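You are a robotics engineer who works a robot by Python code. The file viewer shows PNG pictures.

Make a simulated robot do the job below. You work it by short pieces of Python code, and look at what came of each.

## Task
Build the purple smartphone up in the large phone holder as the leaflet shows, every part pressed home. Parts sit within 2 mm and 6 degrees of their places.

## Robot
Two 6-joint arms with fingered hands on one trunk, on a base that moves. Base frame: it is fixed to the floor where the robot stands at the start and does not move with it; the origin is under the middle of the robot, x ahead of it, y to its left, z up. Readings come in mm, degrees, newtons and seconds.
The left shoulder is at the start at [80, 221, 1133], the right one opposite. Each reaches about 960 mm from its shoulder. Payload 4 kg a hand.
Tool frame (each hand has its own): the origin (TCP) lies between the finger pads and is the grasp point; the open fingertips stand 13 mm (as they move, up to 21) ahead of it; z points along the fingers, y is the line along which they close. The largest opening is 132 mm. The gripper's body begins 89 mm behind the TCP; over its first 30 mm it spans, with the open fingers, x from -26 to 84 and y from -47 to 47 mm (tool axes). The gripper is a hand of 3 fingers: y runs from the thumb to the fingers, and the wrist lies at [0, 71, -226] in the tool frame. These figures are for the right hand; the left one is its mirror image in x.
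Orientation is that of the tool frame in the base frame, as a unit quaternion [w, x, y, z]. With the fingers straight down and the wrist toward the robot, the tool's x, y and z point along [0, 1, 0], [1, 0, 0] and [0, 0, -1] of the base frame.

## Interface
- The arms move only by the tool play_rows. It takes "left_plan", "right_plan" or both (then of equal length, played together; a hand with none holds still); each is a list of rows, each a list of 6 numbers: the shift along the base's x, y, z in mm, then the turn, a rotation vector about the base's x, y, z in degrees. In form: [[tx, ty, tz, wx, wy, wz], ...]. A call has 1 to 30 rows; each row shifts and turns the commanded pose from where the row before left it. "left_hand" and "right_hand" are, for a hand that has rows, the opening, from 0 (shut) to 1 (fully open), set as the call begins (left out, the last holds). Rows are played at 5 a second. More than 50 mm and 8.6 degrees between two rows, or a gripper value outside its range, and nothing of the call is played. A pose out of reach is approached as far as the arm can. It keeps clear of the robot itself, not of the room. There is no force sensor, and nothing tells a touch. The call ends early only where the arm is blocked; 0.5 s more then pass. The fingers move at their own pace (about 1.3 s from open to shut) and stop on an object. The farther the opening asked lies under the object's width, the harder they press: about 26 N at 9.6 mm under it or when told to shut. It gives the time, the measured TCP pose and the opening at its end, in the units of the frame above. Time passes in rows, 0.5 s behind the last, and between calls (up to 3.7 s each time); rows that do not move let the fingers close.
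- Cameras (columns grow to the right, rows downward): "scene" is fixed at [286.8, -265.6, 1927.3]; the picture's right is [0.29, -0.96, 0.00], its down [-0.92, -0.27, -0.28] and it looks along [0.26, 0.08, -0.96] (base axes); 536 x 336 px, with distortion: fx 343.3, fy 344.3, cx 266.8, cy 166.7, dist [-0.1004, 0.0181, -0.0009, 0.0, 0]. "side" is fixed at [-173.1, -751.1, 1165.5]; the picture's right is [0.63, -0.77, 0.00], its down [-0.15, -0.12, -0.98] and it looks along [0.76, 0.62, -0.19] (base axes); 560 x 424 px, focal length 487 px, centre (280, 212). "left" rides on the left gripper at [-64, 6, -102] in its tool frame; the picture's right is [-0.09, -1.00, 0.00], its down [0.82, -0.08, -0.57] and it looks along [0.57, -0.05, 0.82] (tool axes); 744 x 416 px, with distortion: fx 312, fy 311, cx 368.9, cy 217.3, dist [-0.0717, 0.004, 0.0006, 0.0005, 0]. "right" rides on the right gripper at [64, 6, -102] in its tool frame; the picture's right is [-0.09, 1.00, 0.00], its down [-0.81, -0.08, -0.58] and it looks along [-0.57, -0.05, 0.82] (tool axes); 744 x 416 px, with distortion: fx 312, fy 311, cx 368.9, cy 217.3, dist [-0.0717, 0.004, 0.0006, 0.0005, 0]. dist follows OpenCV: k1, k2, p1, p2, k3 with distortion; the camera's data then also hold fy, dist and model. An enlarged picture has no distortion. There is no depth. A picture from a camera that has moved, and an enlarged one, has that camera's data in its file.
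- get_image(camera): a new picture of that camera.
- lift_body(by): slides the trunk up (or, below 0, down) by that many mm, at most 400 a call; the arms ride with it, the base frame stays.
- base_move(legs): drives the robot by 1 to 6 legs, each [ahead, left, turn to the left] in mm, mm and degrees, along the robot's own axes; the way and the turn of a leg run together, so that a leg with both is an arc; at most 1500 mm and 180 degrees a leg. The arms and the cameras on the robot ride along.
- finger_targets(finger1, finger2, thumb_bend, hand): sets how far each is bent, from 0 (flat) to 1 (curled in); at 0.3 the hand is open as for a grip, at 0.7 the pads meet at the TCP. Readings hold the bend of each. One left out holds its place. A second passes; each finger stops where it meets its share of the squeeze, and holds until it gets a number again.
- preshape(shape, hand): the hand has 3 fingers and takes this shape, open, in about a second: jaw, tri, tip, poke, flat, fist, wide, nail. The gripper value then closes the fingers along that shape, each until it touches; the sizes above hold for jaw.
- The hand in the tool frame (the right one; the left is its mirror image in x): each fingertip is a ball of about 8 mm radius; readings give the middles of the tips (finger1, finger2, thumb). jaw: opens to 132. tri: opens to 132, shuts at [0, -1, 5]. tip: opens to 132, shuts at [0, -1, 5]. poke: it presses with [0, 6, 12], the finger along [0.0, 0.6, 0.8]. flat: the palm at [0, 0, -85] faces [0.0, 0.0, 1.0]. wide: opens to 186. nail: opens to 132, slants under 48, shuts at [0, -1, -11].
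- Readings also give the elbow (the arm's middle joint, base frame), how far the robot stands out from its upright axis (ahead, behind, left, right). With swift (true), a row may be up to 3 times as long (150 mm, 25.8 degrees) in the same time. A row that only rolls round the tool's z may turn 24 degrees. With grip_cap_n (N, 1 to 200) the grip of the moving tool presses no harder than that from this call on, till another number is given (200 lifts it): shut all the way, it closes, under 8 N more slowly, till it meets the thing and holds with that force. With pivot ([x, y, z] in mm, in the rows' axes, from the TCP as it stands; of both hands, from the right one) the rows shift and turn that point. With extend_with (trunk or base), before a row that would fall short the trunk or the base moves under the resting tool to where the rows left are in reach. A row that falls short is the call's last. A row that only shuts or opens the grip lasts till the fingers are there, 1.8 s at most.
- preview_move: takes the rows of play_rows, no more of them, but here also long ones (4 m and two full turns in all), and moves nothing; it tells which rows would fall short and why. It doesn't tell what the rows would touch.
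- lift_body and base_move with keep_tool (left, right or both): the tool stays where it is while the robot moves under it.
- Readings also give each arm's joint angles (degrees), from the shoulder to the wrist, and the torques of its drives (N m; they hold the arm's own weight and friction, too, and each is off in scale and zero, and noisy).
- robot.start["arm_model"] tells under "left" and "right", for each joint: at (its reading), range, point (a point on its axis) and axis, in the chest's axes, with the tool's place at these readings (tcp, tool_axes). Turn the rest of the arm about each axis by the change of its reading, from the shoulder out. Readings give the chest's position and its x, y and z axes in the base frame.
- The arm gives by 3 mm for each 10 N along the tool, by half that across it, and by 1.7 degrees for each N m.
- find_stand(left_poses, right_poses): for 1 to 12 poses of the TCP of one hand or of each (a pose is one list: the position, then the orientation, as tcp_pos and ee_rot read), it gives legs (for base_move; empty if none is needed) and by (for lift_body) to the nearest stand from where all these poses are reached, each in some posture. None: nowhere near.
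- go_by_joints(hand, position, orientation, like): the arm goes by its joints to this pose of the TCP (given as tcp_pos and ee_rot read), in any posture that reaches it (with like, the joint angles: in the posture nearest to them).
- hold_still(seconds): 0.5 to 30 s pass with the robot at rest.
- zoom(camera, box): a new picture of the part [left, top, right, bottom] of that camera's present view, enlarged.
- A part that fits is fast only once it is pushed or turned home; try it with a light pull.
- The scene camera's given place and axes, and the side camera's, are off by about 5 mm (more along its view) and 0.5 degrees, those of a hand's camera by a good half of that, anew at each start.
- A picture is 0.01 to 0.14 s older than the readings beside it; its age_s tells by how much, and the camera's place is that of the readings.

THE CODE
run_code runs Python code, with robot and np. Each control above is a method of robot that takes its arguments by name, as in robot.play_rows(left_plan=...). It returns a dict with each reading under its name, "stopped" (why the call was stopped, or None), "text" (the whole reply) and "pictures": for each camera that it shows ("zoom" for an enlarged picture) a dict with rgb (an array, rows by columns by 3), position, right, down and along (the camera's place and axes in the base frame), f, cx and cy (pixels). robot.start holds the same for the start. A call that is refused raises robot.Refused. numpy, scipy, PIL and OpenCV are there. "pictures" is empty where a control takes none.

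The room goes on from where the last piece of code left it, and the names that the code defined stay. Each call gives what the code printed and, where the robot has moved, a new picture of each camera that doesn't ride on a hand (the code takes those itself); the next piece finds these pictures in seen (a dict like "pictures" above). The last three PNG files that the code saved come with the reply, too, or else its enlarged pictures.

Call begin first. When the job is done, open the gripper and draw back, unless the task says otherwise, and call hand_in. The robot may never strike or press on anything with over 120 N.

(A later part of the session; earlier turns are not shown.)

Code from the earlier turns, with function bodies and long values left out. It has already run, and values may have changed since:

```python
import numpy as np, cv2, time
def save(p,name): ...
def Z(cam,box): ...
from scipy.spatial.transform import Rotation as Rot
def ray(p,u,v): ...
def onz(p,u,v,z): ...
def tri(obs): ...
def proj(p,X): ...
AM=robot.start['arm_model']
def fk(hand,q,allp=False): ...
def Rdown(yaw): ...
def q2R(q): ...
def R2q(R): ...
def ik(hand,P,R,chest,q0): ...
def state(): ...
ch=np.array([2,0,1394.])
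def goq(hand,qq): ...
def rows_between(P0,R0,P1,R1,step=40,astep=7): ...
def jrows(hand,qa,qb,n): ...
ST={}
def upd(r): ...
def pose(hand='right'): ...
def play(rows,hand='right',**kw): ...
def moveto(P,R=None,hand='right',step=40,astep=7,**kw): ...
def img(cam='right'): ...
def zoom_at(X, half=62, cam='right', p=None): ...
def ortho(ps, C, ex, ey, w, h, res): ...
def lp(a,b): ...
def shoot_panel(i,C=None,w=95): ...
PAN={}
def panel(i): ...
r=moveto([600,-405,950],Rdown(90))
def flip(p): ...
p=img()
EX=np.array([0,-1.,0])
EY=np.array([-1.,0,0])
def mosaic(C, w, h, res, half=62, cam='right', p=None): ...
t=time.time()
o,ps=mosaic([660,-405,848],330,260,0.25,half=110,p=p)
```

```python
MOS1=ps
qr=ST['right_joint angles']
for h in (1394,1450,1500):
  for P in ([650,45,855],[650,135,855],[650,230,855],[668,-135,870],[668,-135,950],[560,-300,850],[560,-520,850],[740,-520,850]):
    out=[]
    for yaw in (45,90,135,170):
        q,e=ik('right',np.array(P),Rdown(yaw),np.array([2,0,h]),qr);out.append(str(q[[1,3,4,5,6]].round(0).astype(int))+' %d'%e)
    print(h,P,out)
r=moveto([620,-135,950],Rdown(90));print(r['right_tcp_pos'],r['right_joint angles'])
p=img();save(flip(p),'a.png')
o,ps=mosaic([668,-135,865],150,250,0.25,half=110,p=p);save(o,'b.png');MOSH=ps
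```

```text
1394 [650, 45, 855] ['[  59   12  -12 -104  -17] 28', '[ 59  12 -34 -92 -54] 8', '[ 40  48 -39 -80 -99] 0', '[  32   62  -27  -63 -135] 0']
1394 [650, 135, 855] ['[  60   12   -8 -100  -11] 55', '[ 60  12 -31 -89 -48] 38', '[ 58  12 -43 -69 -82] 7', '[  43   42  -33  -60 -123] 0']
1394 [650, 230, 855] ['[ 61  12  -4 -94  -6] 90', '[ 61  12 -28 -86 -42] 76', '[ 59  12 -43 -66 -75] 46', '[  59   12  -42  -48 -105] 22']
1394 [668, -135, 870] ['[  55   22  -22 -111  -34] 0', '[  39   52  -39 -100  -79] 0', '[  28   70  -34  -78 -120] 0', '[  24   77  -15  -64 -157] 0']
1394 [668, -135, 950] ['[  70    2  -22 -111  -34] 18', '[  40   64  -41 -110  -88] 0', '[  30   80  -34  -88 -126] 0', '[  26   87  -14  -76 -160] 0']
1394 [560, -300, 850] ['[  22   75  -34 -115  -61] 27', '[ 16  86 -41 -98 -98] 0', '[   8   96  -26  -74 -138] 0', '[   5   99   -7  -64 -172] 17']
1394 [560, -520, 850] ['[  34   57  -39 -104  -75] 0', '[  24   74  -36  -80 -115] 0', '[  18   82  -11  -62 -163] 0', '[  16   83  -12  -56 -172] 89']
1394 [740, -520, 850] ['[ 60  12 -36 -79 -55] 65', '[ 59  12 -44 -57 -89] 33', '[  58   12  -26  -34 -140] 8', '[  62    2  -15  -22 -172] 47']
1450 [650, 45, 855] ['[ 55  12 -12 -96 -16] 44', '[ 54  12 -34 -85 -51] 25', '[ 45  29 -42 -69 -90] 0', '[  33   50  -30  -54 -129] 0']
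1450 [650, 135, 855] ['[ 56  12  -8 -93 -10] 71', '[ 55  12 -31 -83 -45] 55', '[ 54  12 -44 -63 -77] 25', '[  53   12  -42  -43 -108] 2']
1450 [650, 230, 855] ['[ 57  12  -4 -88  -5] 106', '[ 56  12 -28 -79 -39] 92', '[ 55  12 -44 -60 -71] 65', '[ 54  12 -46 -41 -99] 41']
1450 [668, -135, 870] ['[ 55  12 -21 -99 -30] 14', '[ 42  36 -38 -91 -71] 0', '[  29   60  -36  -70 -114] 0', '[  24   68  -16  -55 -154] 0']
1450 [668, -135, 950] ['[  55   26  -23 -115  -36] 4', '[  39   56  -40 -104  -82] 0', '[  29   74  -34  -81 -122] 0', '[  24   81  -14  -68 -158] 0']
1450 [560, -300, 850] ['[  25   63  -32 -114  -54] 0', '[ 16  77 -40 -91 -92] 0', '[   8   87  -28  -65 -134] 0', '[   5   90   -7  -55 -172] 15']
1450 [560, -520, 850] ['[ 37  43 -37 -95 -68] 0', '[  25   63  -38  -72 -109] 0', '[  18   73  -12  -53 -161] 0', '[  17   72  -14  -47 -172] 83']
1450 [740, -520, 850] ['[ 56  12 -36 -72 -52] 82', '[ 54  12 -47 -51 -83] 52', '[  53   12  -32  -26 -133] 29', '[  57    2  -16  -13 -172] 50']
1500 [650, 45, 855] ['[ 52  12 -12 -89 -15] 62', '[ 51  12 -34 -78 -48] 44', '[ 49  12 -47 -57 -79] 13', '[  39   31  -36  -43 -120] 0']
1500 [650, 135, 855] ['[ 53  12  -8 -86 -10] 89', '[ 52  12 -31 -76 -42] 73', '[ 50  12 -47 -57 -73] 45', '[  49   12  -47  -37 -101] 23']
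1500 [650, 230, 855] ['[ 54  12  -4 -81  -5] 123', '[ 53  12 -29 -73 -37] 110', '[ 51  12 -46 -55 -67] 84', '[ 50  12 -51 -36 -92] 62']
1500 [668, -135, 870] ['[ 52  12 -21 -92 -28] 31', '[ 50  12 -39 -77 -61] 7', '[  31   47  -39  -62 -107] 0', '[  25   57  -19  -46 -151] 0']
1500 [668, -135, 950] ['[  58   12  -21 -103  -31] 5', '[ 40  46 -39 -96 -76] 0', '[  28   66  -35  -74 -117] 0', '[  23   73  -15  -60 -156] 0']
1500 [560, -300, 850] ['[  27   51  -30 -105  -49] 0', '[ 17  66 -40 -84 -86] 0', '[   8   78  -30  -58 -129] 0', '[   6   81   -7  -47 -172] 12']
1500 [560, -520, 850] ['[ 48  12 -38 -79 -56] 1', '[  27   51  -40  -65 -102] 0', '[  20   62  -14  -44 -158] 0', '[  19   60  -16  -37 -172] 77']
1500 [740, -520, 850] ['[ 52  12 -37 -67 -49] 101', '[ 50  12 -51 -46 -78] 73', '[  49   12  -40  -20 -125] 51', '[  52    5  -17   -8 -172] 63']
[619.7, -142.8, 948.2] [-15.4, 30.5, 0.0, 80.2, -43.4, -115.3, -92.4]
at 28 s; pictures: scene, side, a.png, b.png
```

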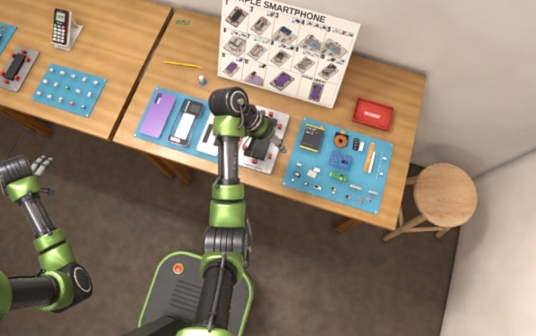

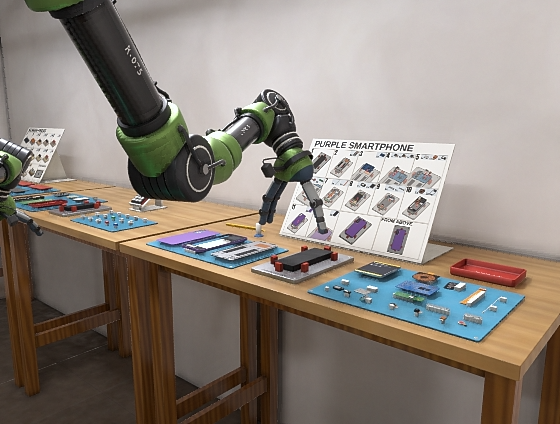

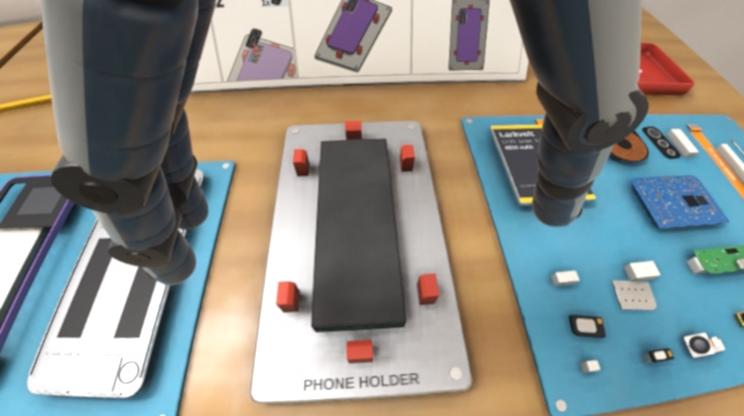

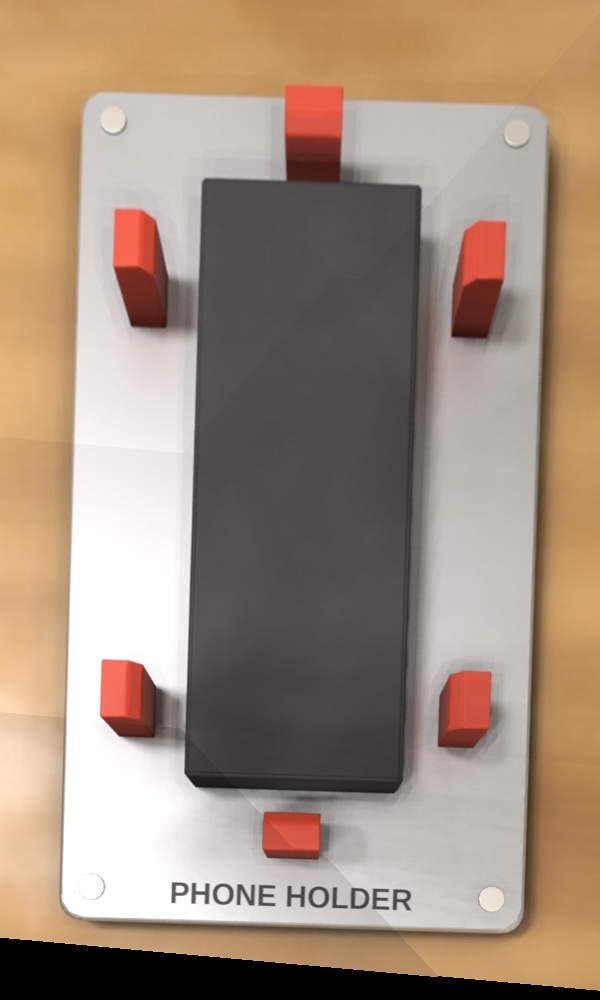

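```python
def aik(hand,P,R,chest,branch=-1):
    # analytic-ish via wrist centre
    m=AM[hand];T=np.array(m['tool_axes']).T;w0=np.array(m['point'][5]);wt=T.T@(w0-np.array(m['tcp']))
    Wc=np.array(P)+R@wt-chest
    sg=1 if hand=='left' else -1
    d=Wc-np.array(m['point'][1]);az=np.degrees(np.arctan2(d[1],d[0]))
    a4=np.array(m['axis'][3]);az0=np.degrees(np.arctan2(a4[0],-a4[1]))
    q1=m['at'][0]+(az-az0)*np.sign(m['axis'][0][2])
    L1=np.linalg.norm(np.array(m['point'][3])-m['point'][1]);L2=np.linalg.norm(w0-m['point'][3])
    return q1,np.linalg.norm(d),L1,L2
print(aik('right',[668,-135,870],Rdown(90),ch))
def margin(hand,P,R,chest,seeds):
    best=(None,-99)
    for s in seeds:
        q,e=ik(hand,np.array(P,float),R,np.array(chest,float),s)
        m=AM[hand]['range']
        mg=min([min(q[i]-m[i][0],m[i][1]-q[i]) for i in (0,1,4,5,6)]+[q[3]-22]) if e<.5 else -e
        if mg>best[1]: best=(q,mg)
        if mg>0: break
    return best
pts=[[590,-135,865],[740,-135,865],[590,-135,930],[740,-135,930],[560,-300,850],[560,-520,850],[690,-530,850],[740,-290,850],[650,45,855]]
for bx,by,h in [(0,0,1394),(60,0,1394),(60,0,1460),(100,0,1460),(60,80,1430),(100,80,1460),(100,150,1430),(100,0,1520)]:
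    for yaw in (90,180,-90):
        seeds={90:[[0,30,0,70,-40,-90,-90]],180:[[0,20,0,80,-10,-60,-160],[20,20,0,80,20,-60,150]],-90:[[0,30,0,70,40,-90,90]]}[yaw]
        print((bx,by,h),yaw,[int(margin('right',P,Rdown(yaw),[bx+2,by,h],seeds)[1]) for P in pts])
```

```text
(np.float64(-14.96496263379296), np.float64(678.7866047411366), np.float64(376.9108780600528), np.float64(344.10893623967394))
(0, 0, 1394) 90 [6, -15, -4, -4, 16, 34, -5, -8, -8]
(0, 0, 1394) 180 [3, 2, 2, 1, 3, 30, 18, 0, 24]
(0, 0, 1394) -90 [17, -4, 9, 16, 6, 3, -43, -17, 28]
(60, 0, 1394) 90 [1, 17, -21, 8, 14, 33, 29, 25, 6]
(60, 0, 1394) 180 [5, 2, 3, 1, 5, 33, 30, 0, 26]
(60, 0, 1394) -90 [14, 24, 6, 16, 2, -17, -12, 20, 32]
(60, 0, 1460) 90 [10, -1, 1, 17, 22, 42, 7, 6, -5]
(60, 0, 1460) 180 [7, 4, 5, 2, 7, 39, 24, 2, 30]
(60, 0, 1460) -90 [22, 13, 14, 24, 10, 6, -34, -3, 35]
(100, 0, 1460) 90 [7, 21, -2, 11, 22, 42, 27, 28, 11]
(100, 0, 1460) 180 [8, 4, 6, 2, 9, 41, 36, 2, 32]
(100, 0, 1460) -90 [21, 29, 13, 20, 8, 1, -14, 21, 39]
(60, 80, 1430) 90 [11, 21, 3, 15, 26, 45, -5, 16, 10]
(60, 80, 1430) 180 [-16, -16, -19, -19, 19, 44, 8, 12, 18]
(60, 80, 1430) -90 [12, 22, 4, 16, 2, 8, -52, -6, 30]
(100, 80, 1460) 90 [13, 24, 5, 15, 29, 48, 6, 26, 9]
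(100, 80, 1460) 180 [-13, -15, -16, -18, 23, 48, 16, 14, 21]
(100, 80, 1460) -90 [14, 24, 6, 15, 3, 7, -44, 5, 32]
(100, 150, 1430) 90 [15, 23, 7, 15, 32, 43, -8, 29, 7]
(100, 150, 1430) 180 [3, 0, 2, -1, 31, 41, -4, 21, 10]
(100, 150, 1430) -90 [5, 17, -9, 8, -11, -9, -63, -1, 23]
(100, 0, 1520) 90 [15, -1, 6, 20, 29, 48, 1, 3, -4]
(100, 0, 1520) 180 [11, 6, 8, 4, 11, 47, 19, 4, 38]
(100, 0, 1520) -90 [29, 13, 20, 28, 16, 12, -38, -5, 32]
at 28 s; pictures: none, as the robot has not moved
```

```python
print(onz(robot.start['pictures']['scene'],195,252,250),onz(robot.start['pictures']['scene'],195,252,0))
r=moveto([640,-250,980],Rot.from_euler('y',-12,degrees=True).as_matrix()@Rdown(90));print(r['right_tcp_pos'],r['right_joint angles'])
r=upd(robot.lift_body(by=76));print(r['chest position'],r['left_tcp_pos'])
r=play([[-10,0,25,0,0,0]]*4,'left');print(r['left_tcp_pos'],r['left_joint angles'])
r=upd(robot.base_move(legs=[[110,0,0]]));print(r['text'])
```

```text
[242.48  80.47 250.  ] [235.87 132.06   0.  ]
[640.2, -251.6, 979.5] [-4.5, 25.0, 0.0, 93.8, -42.6, -105.3, -97.7]
[3.4, -0.3, 1469.2] [325.6, 538.5, 922.7]
[292.4, 538.1, 1006.2] [49.5, -7.1, 0.0, 126.7, -30.7, -115.3, -56.7]
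time: 34.2
left_tcp_pos: [401.2, 539.4, 1004.4]
left_ee_rot: [-0.005, 0.685, 0.684, 0.251]
left_finger_gap: 132.1
left_shape: jaw
left_bend: [0.3, 0.3, 0.3]
left_fingertips: [[-12.1, 73.9, 4.9], [11.8, 74.7, 4.7], [-0.1, -75.0, 4.3]]
left_joint angles: [49.7, -7.1, 0.0, 126.6, -30.7, -115.2, -56.8]
left_joint torques: [-0.14, 8.07, -0.05, 4.93, -0.52, 0.11, 0.0]
left_elbow: [182.7, 213.7, 1092.0]
right_tcp_pos: [748.8, -251.3, 1056.6]
right_ee_rot: [0.107, 0.001, 0.994, 0.0]
right_finger_gap: 131.8
right_shape: jaw
right_bend: [0.3, 0.3, 0.3]
right_fingertips: [[12.2, 73.8, 5.2], [-11.9, 74.4, 5.1], [0.0, -75.1, 4.2]]
right_joint angles: [-4.5, 25.0, 0.0, 94.0, -42.8, -105.4, -97.8]
right_joint torques: [0.14, 18.22, -0.69, 9.4, -0.66, 0.17, 0.11]
right_elbow: [384.5, -204.8, 1146.1]
trunk travel left (down, up): [-721.0, 119.0]
robot x, y, heading: [108.8, -4.7, 0.2]
stands out: [660.0, 290.0, 558.0, 337.0]
chest position: [112.4, 0.7, 1469.6]
chest axes: [[1.0, 0.0, -0.001], [0.0, 1.0, -0.0004], [0.001, 0.0004, 1.0]]
at 34 s; pictures: scene, side
```

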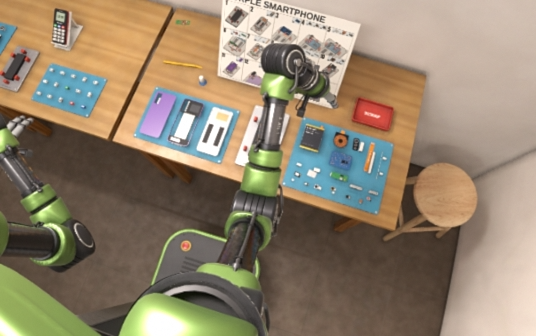

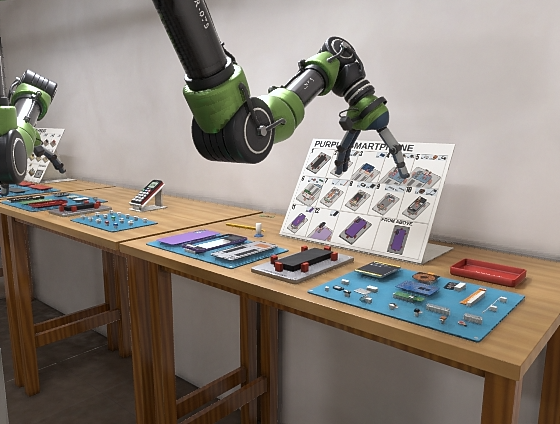

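```python
ch=np.array(ST['chest position'])
r=moveto([650,-380,980],Rdown(90));print(r['right_tcp_pos'],r['right_joint angles'])
def tw(v,hand='right'):
    P,R=pose(hand);return P+R@np.array(v,float)
def grip(g,hand='right',n=1,**kw):
    return play([[0]*6]*n,hand,**{hand+'_hand':float(g)},**kw)
def pr(hand='right'):
    print(*[ST[hand+k] for k in ('_tcp_pos','_finger_gap','_shape','_bend','_fingertips')])
A=[];B=[]
for sh,g in (('tri',.1),('tip',.1),('nail',.3),('nail',.1)):
    upd(robot.preshape(shape=sh,hand='right'));pr();grip(g);pr()
    A.append(flip(zoom_at(tw([0,0,-5]),half=124)));B.append(zoom_at(tw([0,0,-15]),half=46,cam='side')['rgb'])
def grid(L,n=2):
    return np.vstack([np.hstack(L[i:i+n]) for i in range(0,len(L),n)])
save(grid(A),'a.png');save(grid(B),'b.png')
```

```text
[650.5, -378.5, 979.7] [10.9, 15.0, 0.0, 96.5, -39.7, -99.6, -112.0]
[650.4, -378.7, 979.9] 131.8 tri [0.3, 0.3, 0.3] [[12.2, 73.8, 5.2], [-11.9, 74.4, 5.1], [0.0, -75.1, 4.2]]
[650.4, -378.7, 979.9] 10.9 tri [0.66, 0.66, 0.67] [[11.6, 14.2, 5.2], [-11.8, 14.4, 4.9], [0.3, -14.0, 4.5]]
[650.4, -378.7, 979.9] 131.5 tip [0.31, 0.31, 0.3] [[11.0, 72.1, 5.5], [-12.2, 72.8, 6.1], [-0.2, -73.9, 5.8]]
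[650.4, -378.7, 979.9] 14.0 tip [0.66, 0.66, 0.66] [[11.9, 14.2, 5.1], [-11.2, 14.3, 4.6], [0.4, -14.8, 4.1]]
[650.4, -378.7, 979.9] 131.4 nail [0.31, 0.31, 0.3] [[11.4, 72.3, 5.7], [-12.2, 71.3, 6.3], [0.4, -73.5, 4.7]]
[650.4, -378.7, 979.9] 39.5 nail [0.62, 0.62, 0.48] [[12.8, 26.9, -10.9], [-11.6, 26.9, -11.4], [-0.3, -29.0, -13.2]]
[650.4, -378.7, 979.9] 125.4 nail [0.33, 0.33, 0.32] [[11.5, 68.6, 5.0], [-12.4, 68.8, 6.5], [-0.1, -71.0, 4.4]]
[650.4, -378.7, 979.9] 14.2 nail [0.72, 0.72, 0.52] [[12.0, 14.8, -11.2], [-12.5, 14.8, -10.6], [0.5, -15.6, -13.5]]
at 50 s; pictures: scene, side, a.png, b.png
```

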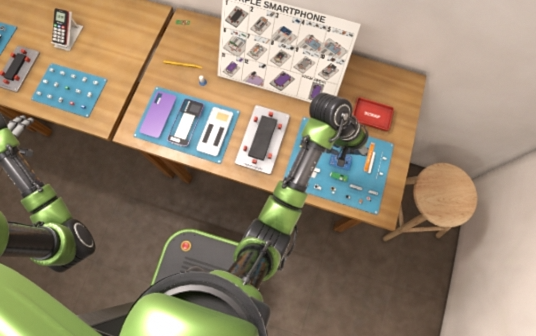

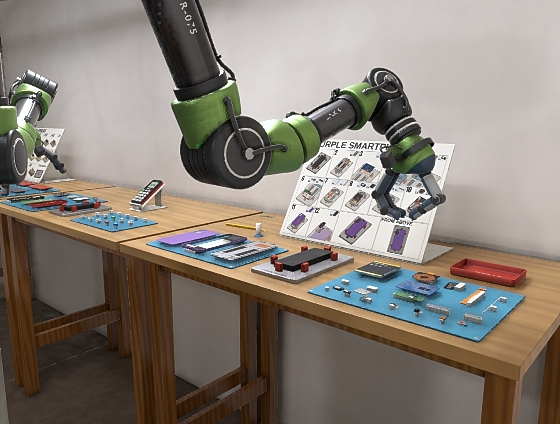

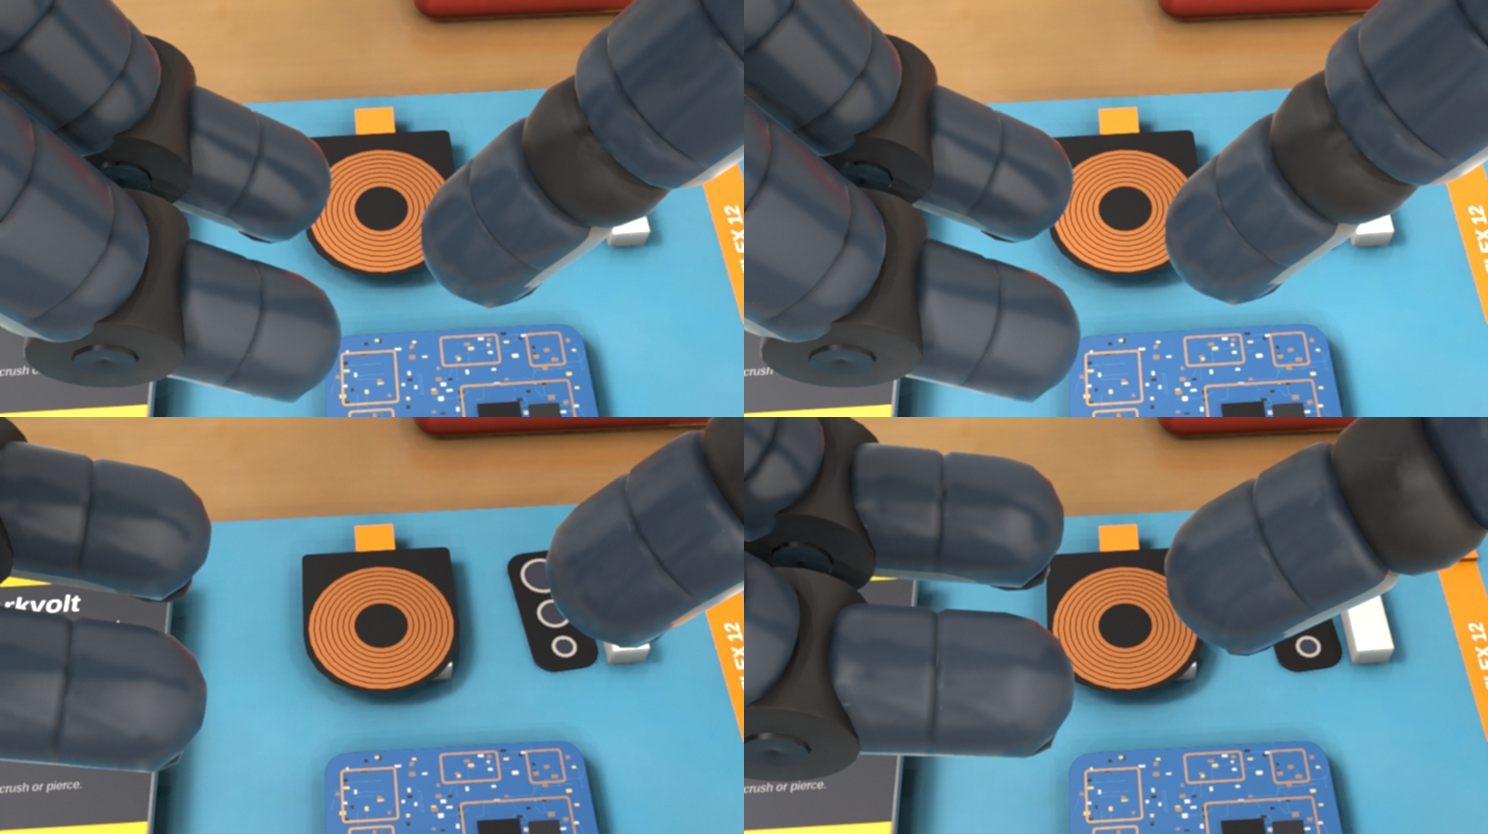

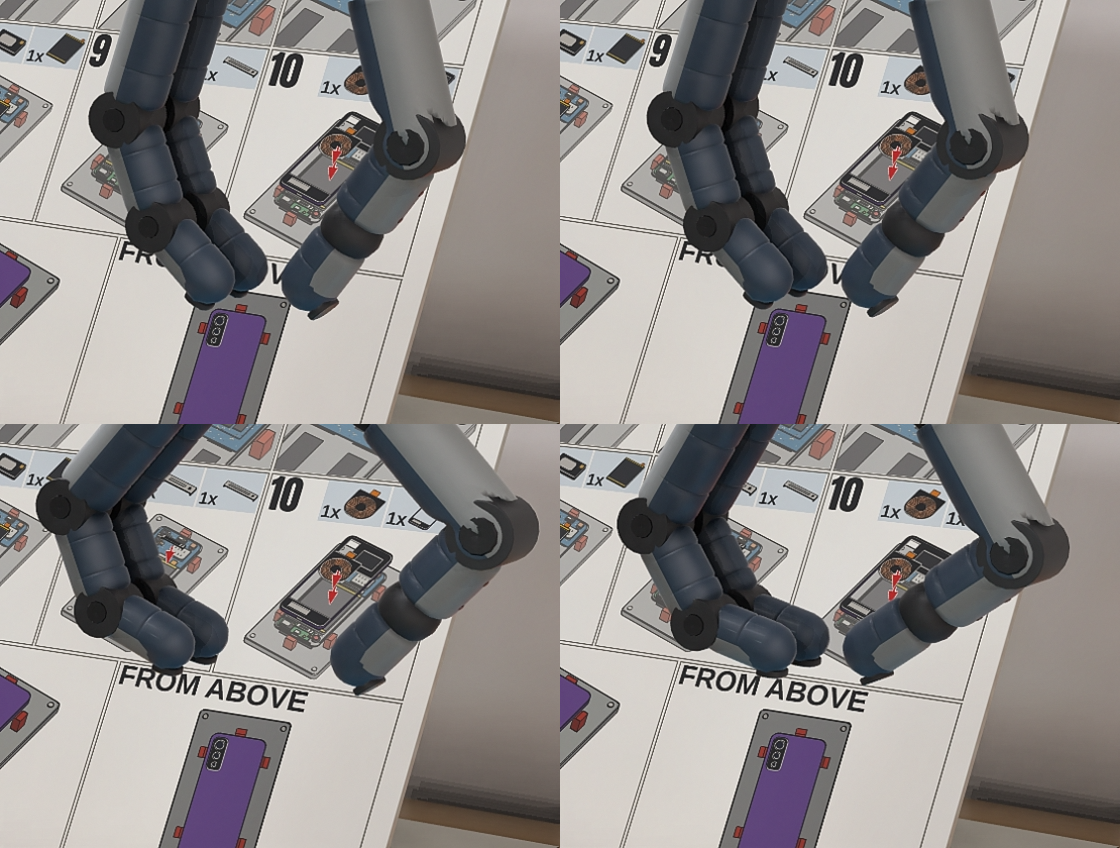

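```python
CAMT={}
for h in ('left','right'):
    p=img(h);P,R=pose(h)
    CAMT[h]=(R.T@(p['position']-P),R.T@np.array([p['right'],p['down'],p['along']]).T)
    print(h,CAMT[h])
def look_pose(hand,C,T,roll=0):
    # camera at C looking at T; roll 0 = picture upright
    z=np.array(T,float)-C;z/=np.linalg.norm(z);x=np.cross(z,[0,0,1.]);x/=np.linalg.norm(x);y=np.cross(z,x)
    Rc=np.array([x,y,z]).T@Rot.from_euler('z',roll,degrees=True).as_matrix()
    t,Rt=CAMT[hand];R=Rc@Rt.T;U,_,V=np.linalg.svd(R);R=U@V
    return np.array(C,float)-R@t,R
ql=ST['left_joint angles']
T=np.array([668,-135,875.])
for az in (90,135,160):
  for el in (15,30):
    for roll in (0,90,180,-90):
        C=T+260*np.array([np.cos(np.radians(az))*np.cos(np.radians(el)),np.sin(np.radians(az))*np.cos(np.radians(el)),np.sin(np.radians(el))])
        P,R=look_pose('left',C,T,roll)
        q,m=margin('left',P,R,ch,[ql,[0,20,0,90,40,-60,90],[0,20,0,90,-40,-60,-90],[0,20,0,90,90,-60,0],[0,20,0,90,-90,-60,0]])
        print(az,el,roll,P.round(0),R[:,2],q.round(0),int(m),(fk('left',q,True)[2][5]+ch).round(0))
```

```text
left (array([ -62.45,    5.72, -102.15]), array([[-0.09,  0.82,  0.57],
       [-1.  , -0.08, -0.05],
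       [-0.  , -0.57,  0.82]]))
right (array([  64.02,    3.74, -101.97]), array([[-0.09, -0.81, -0.57],
       [ 1.  , -0.07, -0.05],
       [-0.  , -0.57,  0.82]]))
90 15 0 [668.  -1. 918.] [ 0.   -0.94  0.34] [   1.   36.    0.   12.   70. -114.  -57.] -72 [667. 231. 930.]
90 15 90 [661.   1. 911.] [-0.57 -0.79 -0.21] [  -5.   48.    0.   12.   30.  -81. -128.] -14 [ 767.  167. 1042.]
90 15 180 [668.   2. 904.] [-0.   -0.64 -0.77] [ -10.    5.    0.   87. -143.   45.    4.] 20 [ 597.  152. 1073.]
90 15 -90 [675.   1. 911.] [ 0.57 -0.79 -0.21] [ -3.   8.   0.  50. 128. -82.  33.] 27 [551. 201. 892.]
90 30 0 [668. -17. 951.] [ 0.   -1.    0.09] [  -1.   40.    0.   12.   64. -114.  -50.] -28 [708. 213. 969.]
90 30 90 [661. -14. 945.] [-0.57 -0.71 -0.41] [ -10.   42.    0.   33.   19.  -97. -112.] 11 [ 785.  115. 1100.]
90 30 180 [668. -10. 939.] [-0.   -0.42 -0.91] [ -18.    7.    0.   95.   12.  -56. -161.] 11 [ 598.   92. 1141.]
90 30 -90 [675. -13. 945.] [ 0.57 -0.71 -0.41] [ -6.   0.   0.  76. 111. -66.  46.] 49 [551. 185. 978.]
135 15 0 [574. -40. 918.] [ 0.66 -0.66  0.34] [-12.   2.   0.  48. 110. -86. -60.] 25 [472. 161. 847.]
135 15 90 [567. -44. 911.] [ 0.15 -0.97 -0.21] [-10.  -3.   0.  89.  37. -77. -75.] 38 [ 539.  159. 1028.]
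135 15 180 [571. -38. 904.] [ 0.45 -0.45 -0.77] [-42. -12.   0. 105. -47. -57. -69.] 53 [ 415.   18. 1073.]
135 15 -90 [577. -34. 911.] [ 0.97 -0.15 -0.21] [-52.  -9.   0.  70.  33.  64. 133.] 38 [348.  20. 892.]
135 30 0 [585. -52. 951.] [ 0.7  -0.7   0.09] [-13.  -8.   0.  78.  97. -74. -29.] 41 [475. 158. 938.]
135 30 90 [577. -54. 945.] [ 0.1  -0.91 -0.41] [-14.   2.   0.  95.  28. -95. -59.] 19 [ 574.  124. 1100.]
135 30 180 [579. -47. 939.] [ 0.3  -0.3  -0.91] [-43.  -2.   0. 106. -40. -77. -89.] 38 [ 458.  -25. 1141.]
135 30 -90 [587. -44. 945.] [ 0.91 -0.1  -0.41] [-52. -14.   0.  90.  50.  40. 109.] 52 [359.   9. 978.]
160 15 0 [542. -89. 918.] [ 0.88 -0.32  0.34] [-44.  -5.   0.  56. 160. -53. -91.] 4 [365.  50. 847.]
160 15 90 [538. -95. 911.] [ 0.55 -0.81 -0.21] [-31. -15.   0. 100.  22. -52. -31.] 50 [ 427.   77. 1028.]
160 15 180 [539. -88. 904.] [ 0.6  -0.22 -0.77] [-61.  -1.   0.  94. -57. -92. -42.] 23 [ 374. -103. 1073.]
160 15 -90 [543. -82. 911.] [ 0.94  0.27 -0.21] [ -71.   10.    0.   47. -119.  -94.  -71.] 21 [ 312. -130.  892.]
160 30 0 [557. -95. 951.] [ 0.94 -0.34  0.09] [-44. -14.   0.  83. 143. -27. -63.] 21 [370.  49. 938.]
160 30 90 [ 551. -100.  945.] [ 0.47 -0.78 -0.41] [-30.  -9.   0. 106.  21. -79. -22.] 36 [ 473.   60. 1100.]
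160 30 180 [550. -92. 939.] [ 0.4  -0.14 -0.91] [ -55.    6.    0.   97.  -49. -102.  -62.] 13 [ 431. -124. 1141.]
160 30 -90 [556. -87. 945.] [ 0.86  0.3  -0.41] [ -69.    3.    0.   73. -107.  -77.  -94.] 37 [ 327. -135.  978.]
at 50 s; pictures: none, as the robot has not moved
```

```python
r=moveto([700,-230,1000],Rdown(110));print(r['right_tcp_pos'],r['right_joint angles'])
T=np.array([700,-230,1010.]);az,el=120,5
C=T+270*np.array([np.cos(np.radians(az))*np.cos(np.radians(el)),np.sin(np.radians(az))*np.cos(np.radians(el)),np.sin(np.radians(el))])
P,R=look_pose('left',C,T,90)
q,m=margin('left',P,R,ch,[[-10,0,0,90,37,-77,-75]]);print(P,q,m)
ql=np.array(ST['left_joint angles'])
mid=(ql+q)/2;mid[3]+=5;mid[5]+=15
for a,b in ((ql,mid),(mid,q)):
  for t in np.linspace(0,1,5):
    PP,RR,pts=fk('left',a+(b-a)*t,True);print((PP+ch).round(0),(pts[5]+ch).round(0))
rows=jrows('left',ql,mid,6)+jrows('left',mid,q,6);print(len(rows));print(robot.preview_move(left_plan=rows[:30])['text'])
```

```text
[701.5, -231.0, 1000.5] [-6.5, 19.1, 0.0, 94.2, -39.3, -99.5, -115.2]
[ 618.82 -103.93 1023.23] [-13.34  11.69   0.    84.34  45.15 -86.87 -81.73] 28.13372890339241
[ 400.  538. 1008.] [ 390.  455. 1229.]
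[ 496.  503. 1001.] [ 434.  439. 1220.]
[ 583.  443. 1001.] [ 477.  414. 1211.]
[ 654.  364. 1010.] [ 518.  381. 1203.]
[ 705.  272. 1026.] [ 554.  340. 1195.]
[ 705.  272. 1026.] [ 554.  340. 1195.]
[ 710.  168. 1014.] [ 588.  293. 1173.]
[ 695.   68. 1010.] [ 614.  239. 1152.]
[ 663.  -24. 1014.] [ 630.  179. 1131.]
[ 619. -104. 1023.] [ 635.  115. 1110.]
24
every row is in reach
left fingertips at the last pose, as now bent (base frame): [[604.0, -113.0, 1093.0], [628.0, -115.0, 1095.0], [624.0, -103.0, 946.0]]
at 51 s; pictures: scene, side
```

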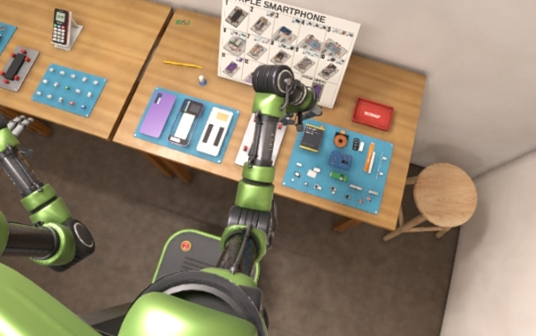

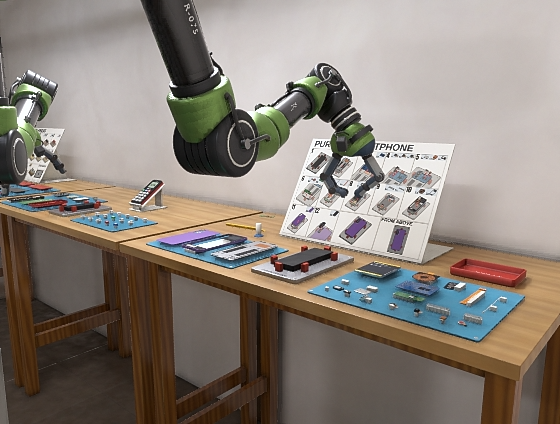

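```python
print(ik('right',np.array([760,-260,990]),Rdown(60),ch,ST['right_joint angles']))
r=moveto([760,-260,990],Rdown(70));print(r['right_tcp_pos'],r['right_joint angles'])
r=play(rows,'left');print(r['left_tcp_pos'],r['left_joint angles'])
p=img('left');save(p,'a.png')
```

```text
(array([  -1.95,   38.3 ,    0.  ,   59.75,  -37.7 , -115.  ,  -70.53]), np.float64(9.480737890016492))
[757.4, -259.0, 988.9] [-2.7, 35.2, 0.0, 66.4, -40.4, -113.3, -80.0]
[621.4, -103.0, 1019.6] [-13.3, 11.2, 0.0, 85.0, 44.7, -86.5, -81.7]
at 59 s; pictures: scene, side, a.png
```

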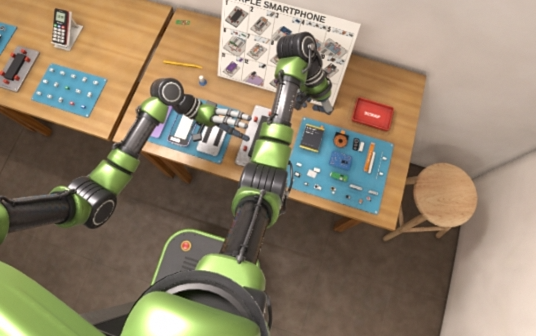

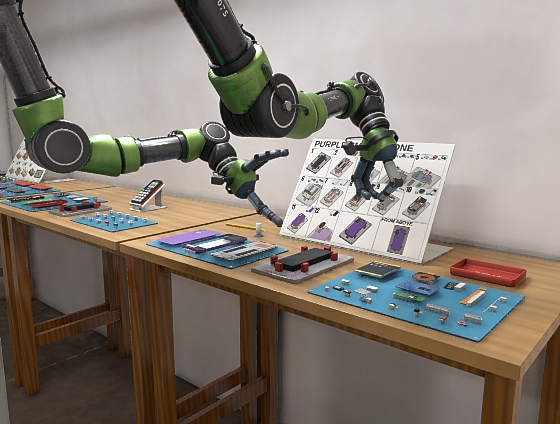

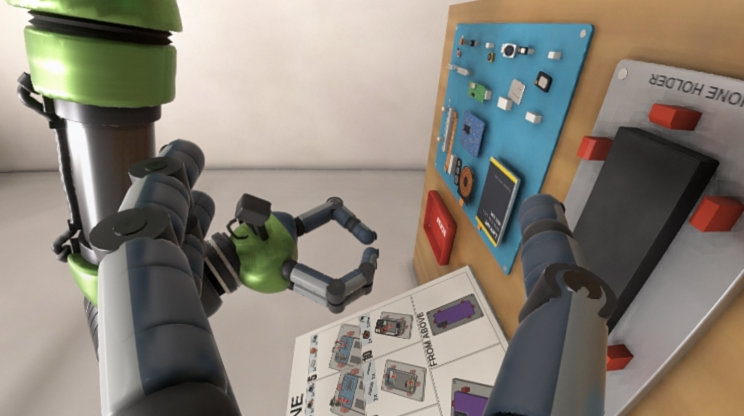

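```python
def view(X,cam,size=50,n=600,up=(0,0,1),p=None,ret=False):
    # upright virtual view of a size-mm field about X
    if p is None: p=img(cam)
    X=np.array(X,float);d=X-p['position'];dist=np.linalg.norm(d);z=d/dist
    H,Wd=p['rgb'].shape[:2]
    x=np.cross(z,up);x/=np.linalg.norm(x);y=np.cross(z,x)
    sw,sh=(size,size) if np.isscalar(size) else size
    uv=proj(p,np.array([X+x*a*sw/2+y*b*sh/2 for a in(-1,1) for b in(-1,1)]));e=(uv.max(0)-uv.min(0))/2
    half=min(Wd/2,max(Wd/12,e[0],e[1]*Wd/H))
    zp=zoom_at(X,half=half,cam=cam,p=p)
    o=ortho(zp,X,x,y,sw,sh,sw/n)
    vp=dict(rgb=o,position=zp['position'],right=x,down=y,along=z,f=dist/(sw/n),cx=o.shape[1]/2,cy=o.shape[0]/2)
    return vp if ret else o
A=[]
for g in (0.1,0.0):
    grip(g);pr();A.append(view(tw([0,0,-10]),'left',(70,45),700))
upd(robot.preshape(shape='tip',hand='right'))
for g in (0.1,0.0):
    grip(g);pr();A.append(view(tw([0,0,0]),'left',(70,45),700))
save(grid(A),'a.png')
save(flip(zoom_at(tw([0,0,5]),half=100)),'b.png')
```

```text
[757.8, -260.5, 990.4] 14.1 nail [0.71, 0.71, 0.52] [[12.0, 14.8, -11.2], [-12.5, 14.8, -10.6], [-0.6, -16.0, -12.2]]
[757.8, -260.6, 990.4] 0.0 nail [0.78, 0.78, 0.63] [[11.4, 1.5, -13.0], [-11.7, 1.2, -12.5], [-0.5, -0.5, -15.7]]
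[757.8, -260.7, 990.3] 12.6 tip [0.66, 0.66, 0.66] [[12.2, 15.6, 5.2], [-11.4, 14.3, 5.0], [0.3, -14.9, 4.2]]
[757.8, -260.7, 990.4] 0.0 tip [0.73, 0.73, 0.72] [[11.7, 2.7, 2.4], [-12.4, 1.4, 4.9], [-0.3, -1.2, 0.7]]
at 67 s; pictures: scene, side, a.png, b.png
```

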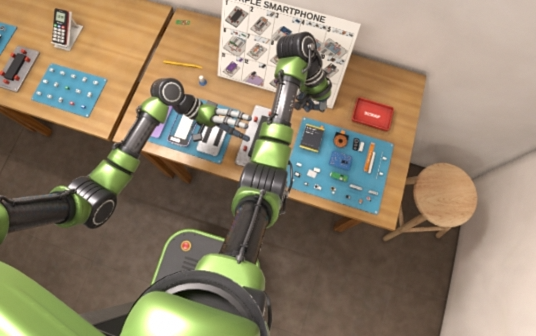

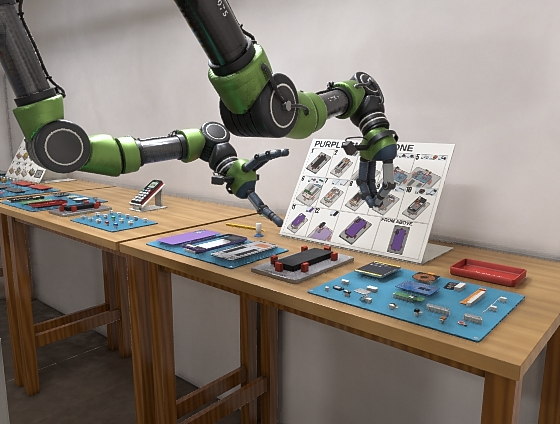

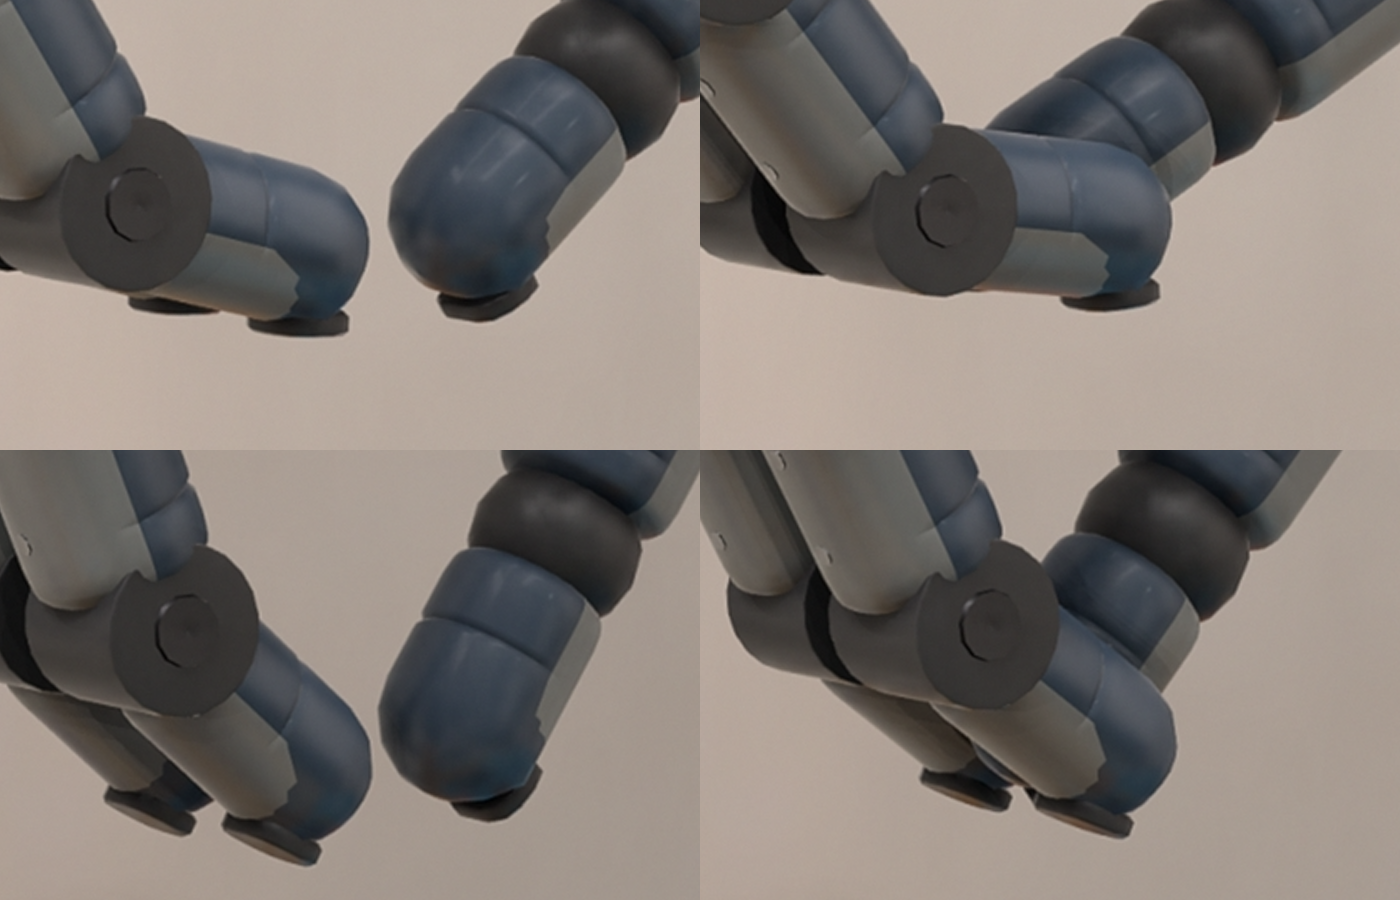

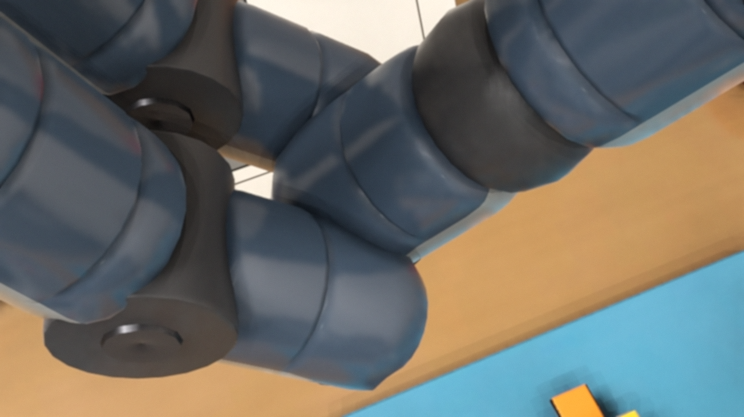

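```python
pl=img('left');Pn=np.array([760,-260,1020.])
d=pl['position']-Pn;d/=np.linalg.norm(d)
x=d;z=np.array([0,0,-1.]);z-=x*(z@x);z/=np.linalg.norm(z);R=np.array([x,np.cross(z,x),z]).T
for a in (-25,-35,-45):
    Rr=R@Rot.from_euler('x',a,degrees=True).as_matrix()
    q,e=ik('right',Pn,Rr,ch,ST['right_joint angles']);print(a,Rr[:,2],q.round(0),e,(fk('right',q,True)[2][5]+ch).round(0),(fk('right',q,True)[2][3]+ch).round(0),Pn+Rr@[64,6,-102])
```

```text
-25 [ 0.32  0.27 -0.91] [   7.   27.    0.   83.  -10. -115.  -49.] 30.322082712416776 [ 724. -288. 1235.] [ 392. -246. 1153.] [ 693.13 -233.51 1116.76]
-35 [ 0.45  0.36 -0.82] [  10.   24.    0.   88.   -2. -115.  -48.] 8.770676158677741 [ 702. -309. 1239.] [ 376. -253. 1144.] [ 680.25 -242.86 1108.78]
-45 [ 0.55  0.44 -0.71] [  13.   21.    0.   92.    5. -111.  -48.] 2.9982571999269044e-13 [ 676. -330. 1229.] [ 354. -258. 1133.] [ 668.62 -251.18 1098.16]
at 69 s; pictures: none, as the robot has not moved
```

```python
Rr=R@Rot.from_euler('x',-50,degrees=True).as_matrix()
r=moveto([760,-260,1020],Rot.from_euler('y',-35,degrees=True).as_matrix()@Rdown(70))
r=moveto(Pn,Rr);print(r['right_tcp_pos'],r['right_joint angles'])
def gridlines(o,C2,res,step=5,lab=10,sx=1,sy=1):
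    # C2: coordinates of centre (horizontal, vertical); sx,sy: sign of growth
    o=o.copy();H,Wd=o.shape[:2];ov=o.copy()
    for ax,(N,c,s) in enumerate(((Wd,C2[0],sx),(H,C2[1],sy))):
        lo=int(np.ceil((c-N/2*res)/step));hi=int(np.floor((c+N/2*res)/step))
        for k in range(lo,hi+1):
            t=int(round(N/2+s*(k*step-c)/res))
            a,b=((t,0),(t,H)) if ax==0 else ((0,t),(Wd,t))
            cv2.line(ov,a,b,(255,255,0) if (k*step)%lab else (0,255,0),1)
            if (k*step)%lab==0: cv2.putText(o,str(k*step),(t+2,12) if ax==0 else (2,t-2),0,.4,(255,0,0),1);cv2.putText(ov,str(k*step),(t+2,12) if ax==0 else (2,t-2),0,.4,(255,0,0),1)
    return cv2.addWeighted(o,.65,ov,.35,0)
def profile(w=100,h=40,zc=-3):
    P,R=pose();C=tw([6,0,zc]);zp=zoom_at(C,half=75,cam='left');zp2=zoom_at(C,half=110,cam='left')
    return gridlines(ortho([zp2],C,-R[:,1],R[:,2],w,h,0.14),(0,zc),0.14,sx=-1)
A=[]
for sh,gs in (('tip',(0.45,0.2,0.08)),('nail',(0.45,0.3,0.2,0.12,0.05))):
    upd(robot.preshape(shape=sh,hand='right'))
    for g in gs:
        grip(g);pr();A.append(profile())
save(grid(A),'a.png')
```

```text
[759.0, -260.7, 1019.9] [14.4, 18.1, 0.0, 94.5, 9.3, -107.4, -47.7]
[759.0, -260.6, 1019.8] 59.0 tip [0.52, 0.52, 0.52] [[11.6, 38.6, 5.4], [-12.3, 38.2, 4.3], [0.7, -38.1, 4.6]]
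[759.0, -260.6, 1019.8] 25.8 tip [0.62, 0.62, 0.62] [[12.2, 21.9, 4.7], [-11.9, 21.8, 4.5], [0.0, -20.7, 4.2]]
[759.0, -260.6, 1019.8] 9.5 tip [0.67, 0.67, 0.67] [[11.6, 13.0, 6.1], [-12.4, 12.7, 5.0], [0.6, -13.7, 4.1]]
[759.0, -260.6, 1019.8] 59.8 nail [0.56, 0.56, 0.48] [[12.1, 33.6, -3.1], [-12.5, 33.7, -3.2], [0.1, -32.7, -3.8]]
[759.0, -260.6, 1019.8] 38.9 nail [0.62, 0.62, 0.48] [[12.7, 28.3, -11.3], [-12.0, 26.9, -10.9], [-0.7, -28.9, -11.4]]
[759.0, -260.6, 1019.8] 25.5 nail [0.68, 0.69, 0.48] [[12.0, 20.1, -12.1], [-12.0, 20.2, -11.4], [-0.1, -20.1, -12.6]]
[759.0, -260.6, 1019.8] 16.0 nail [0.71, 0.71, 0.51] [[12.6, 16.0, -11.1], [-11.7, 16.3, -10.5], [0.6, -15.8, -11.5]]
[759.0, -260.6, 1019.8] 6.9 nail [0.73, 0.73, 0.55] [[11.9, 11.4, -10.8], [-11.4, 12.9, -10.4], [0.0, -12.1, -11.2]]
at 89 s; pictures: scene, side, a.png
```

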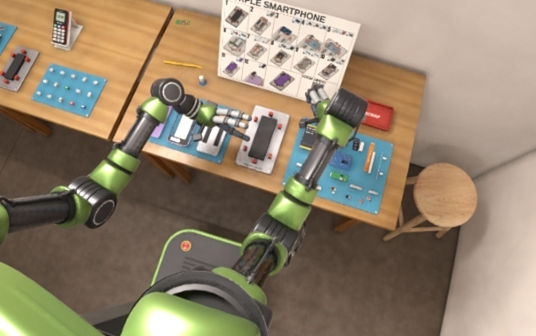

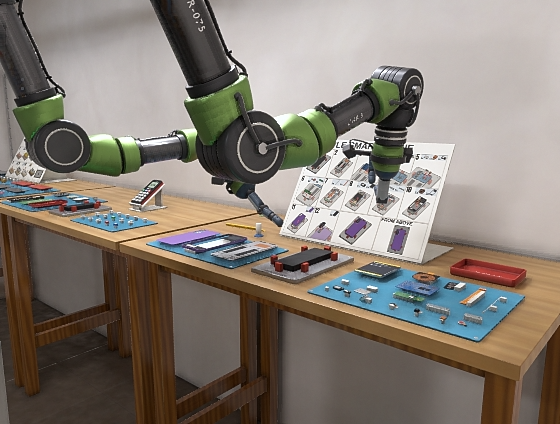

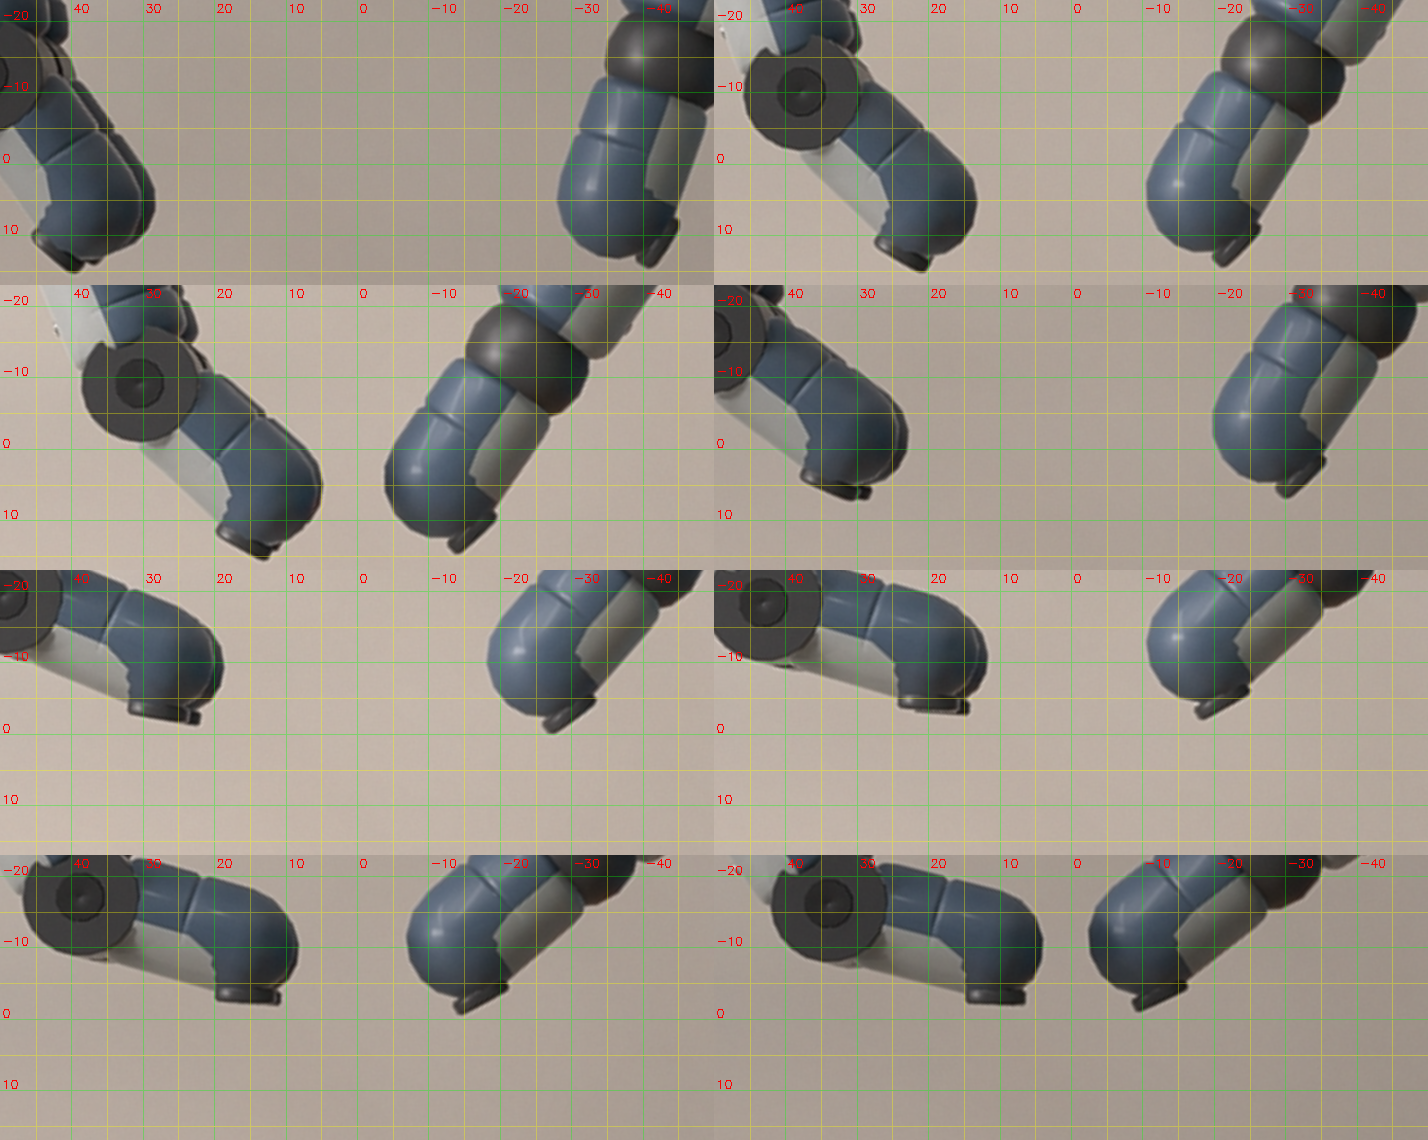

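```python
Pl,Rl=pose('left');r=moveto(Pl+[-20,260,30],Rl,'left');print(r['left_tcp_pos'],r['left_joint angles'])
upd(robot.preshape(shape='wide',hand='right'))
r=moveto([720,-330,1000],Rot.from_euler('y',-30,degrees=True).as_matrix()@Rdown(80))
def tilt(ax,a): return Rot.from_euler(ax,a,degrees=True).as_matrix()
MB=np.array([675,-403,856.])
VW=[]
for yaw,R_,dist in [(90,tilt('y',0),190),(90,tilt('y',-20),200),(90,tilt('y',20),190),(60,tilt('y',-5),190),(120,tilt('y',10),190),(150,tilt('y',0),200),(150,tilt('x',-20),190),(90,tilt('x',20),200),(90,tilt('x',-20),200),(90,tilt('y',10),260)]:
    R=R_@Rdown(yaw);t,Rt=CAMT['right'];C=MB-R@Rt[:,2]*dist;P=C-R@t
    q,e=ik('right',P,R,ch,ST['right_joint angles']);low=min((P+R@[0,s*110,0])[2] for s in(-1,1))
    print(yaw,P.round(0),q.round(0),round(e,1),round(low))
    if e<.5 and low>885: VW.append((P,R))
print(len(VW))
```

```text
[599.9, 155.4, 1052.4] [20.1, 10.7, 0.0, 91.1, 46.5, -114.3, -101.2]
90 [ 630. -397.  909.] [  13.   11.    0.   89.  -39.  -90. -107.] 0.0 909
90 [ 606. -396.  897.] [ 17.  -4.   0. 103. -35. -71. -97.] 0.0 897
90 [ 651. -397.  922.] [  11.   27.    0.   66.  -44. -100. -114.] 0.0 922
60 [ 635. -375.  906.] [  11.   14.    0.   86.  -38. -105.  -78.] 0.0 901
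120 [ 643. -420.  916.] [  17.   15.    0.   85.  -29.  -80. -140.] 0.0 906
150 [ 644. -443.  918.] [  25.    8.    0.   94.   -6.  -63. -172.] 7.7 918
150 [ 647. -418.  918.] [  12.    4.    0.   96.  -31.  -56. -162.] 0.0 900
90 [ 625. -418.  916.] [  26.   16.    0.   86.  -18.  -93. -118.] 0.0 879
90 [ 625. -376.  912.] [  1.   8.   0.  87. -60. -91. -96.] 0.0 874
90 [ 611. -393.  980.] [  12.   15.    0.   95.  -43. -105. -120.] 0.0 980
7
at 95 s; pictures: scene, side
```

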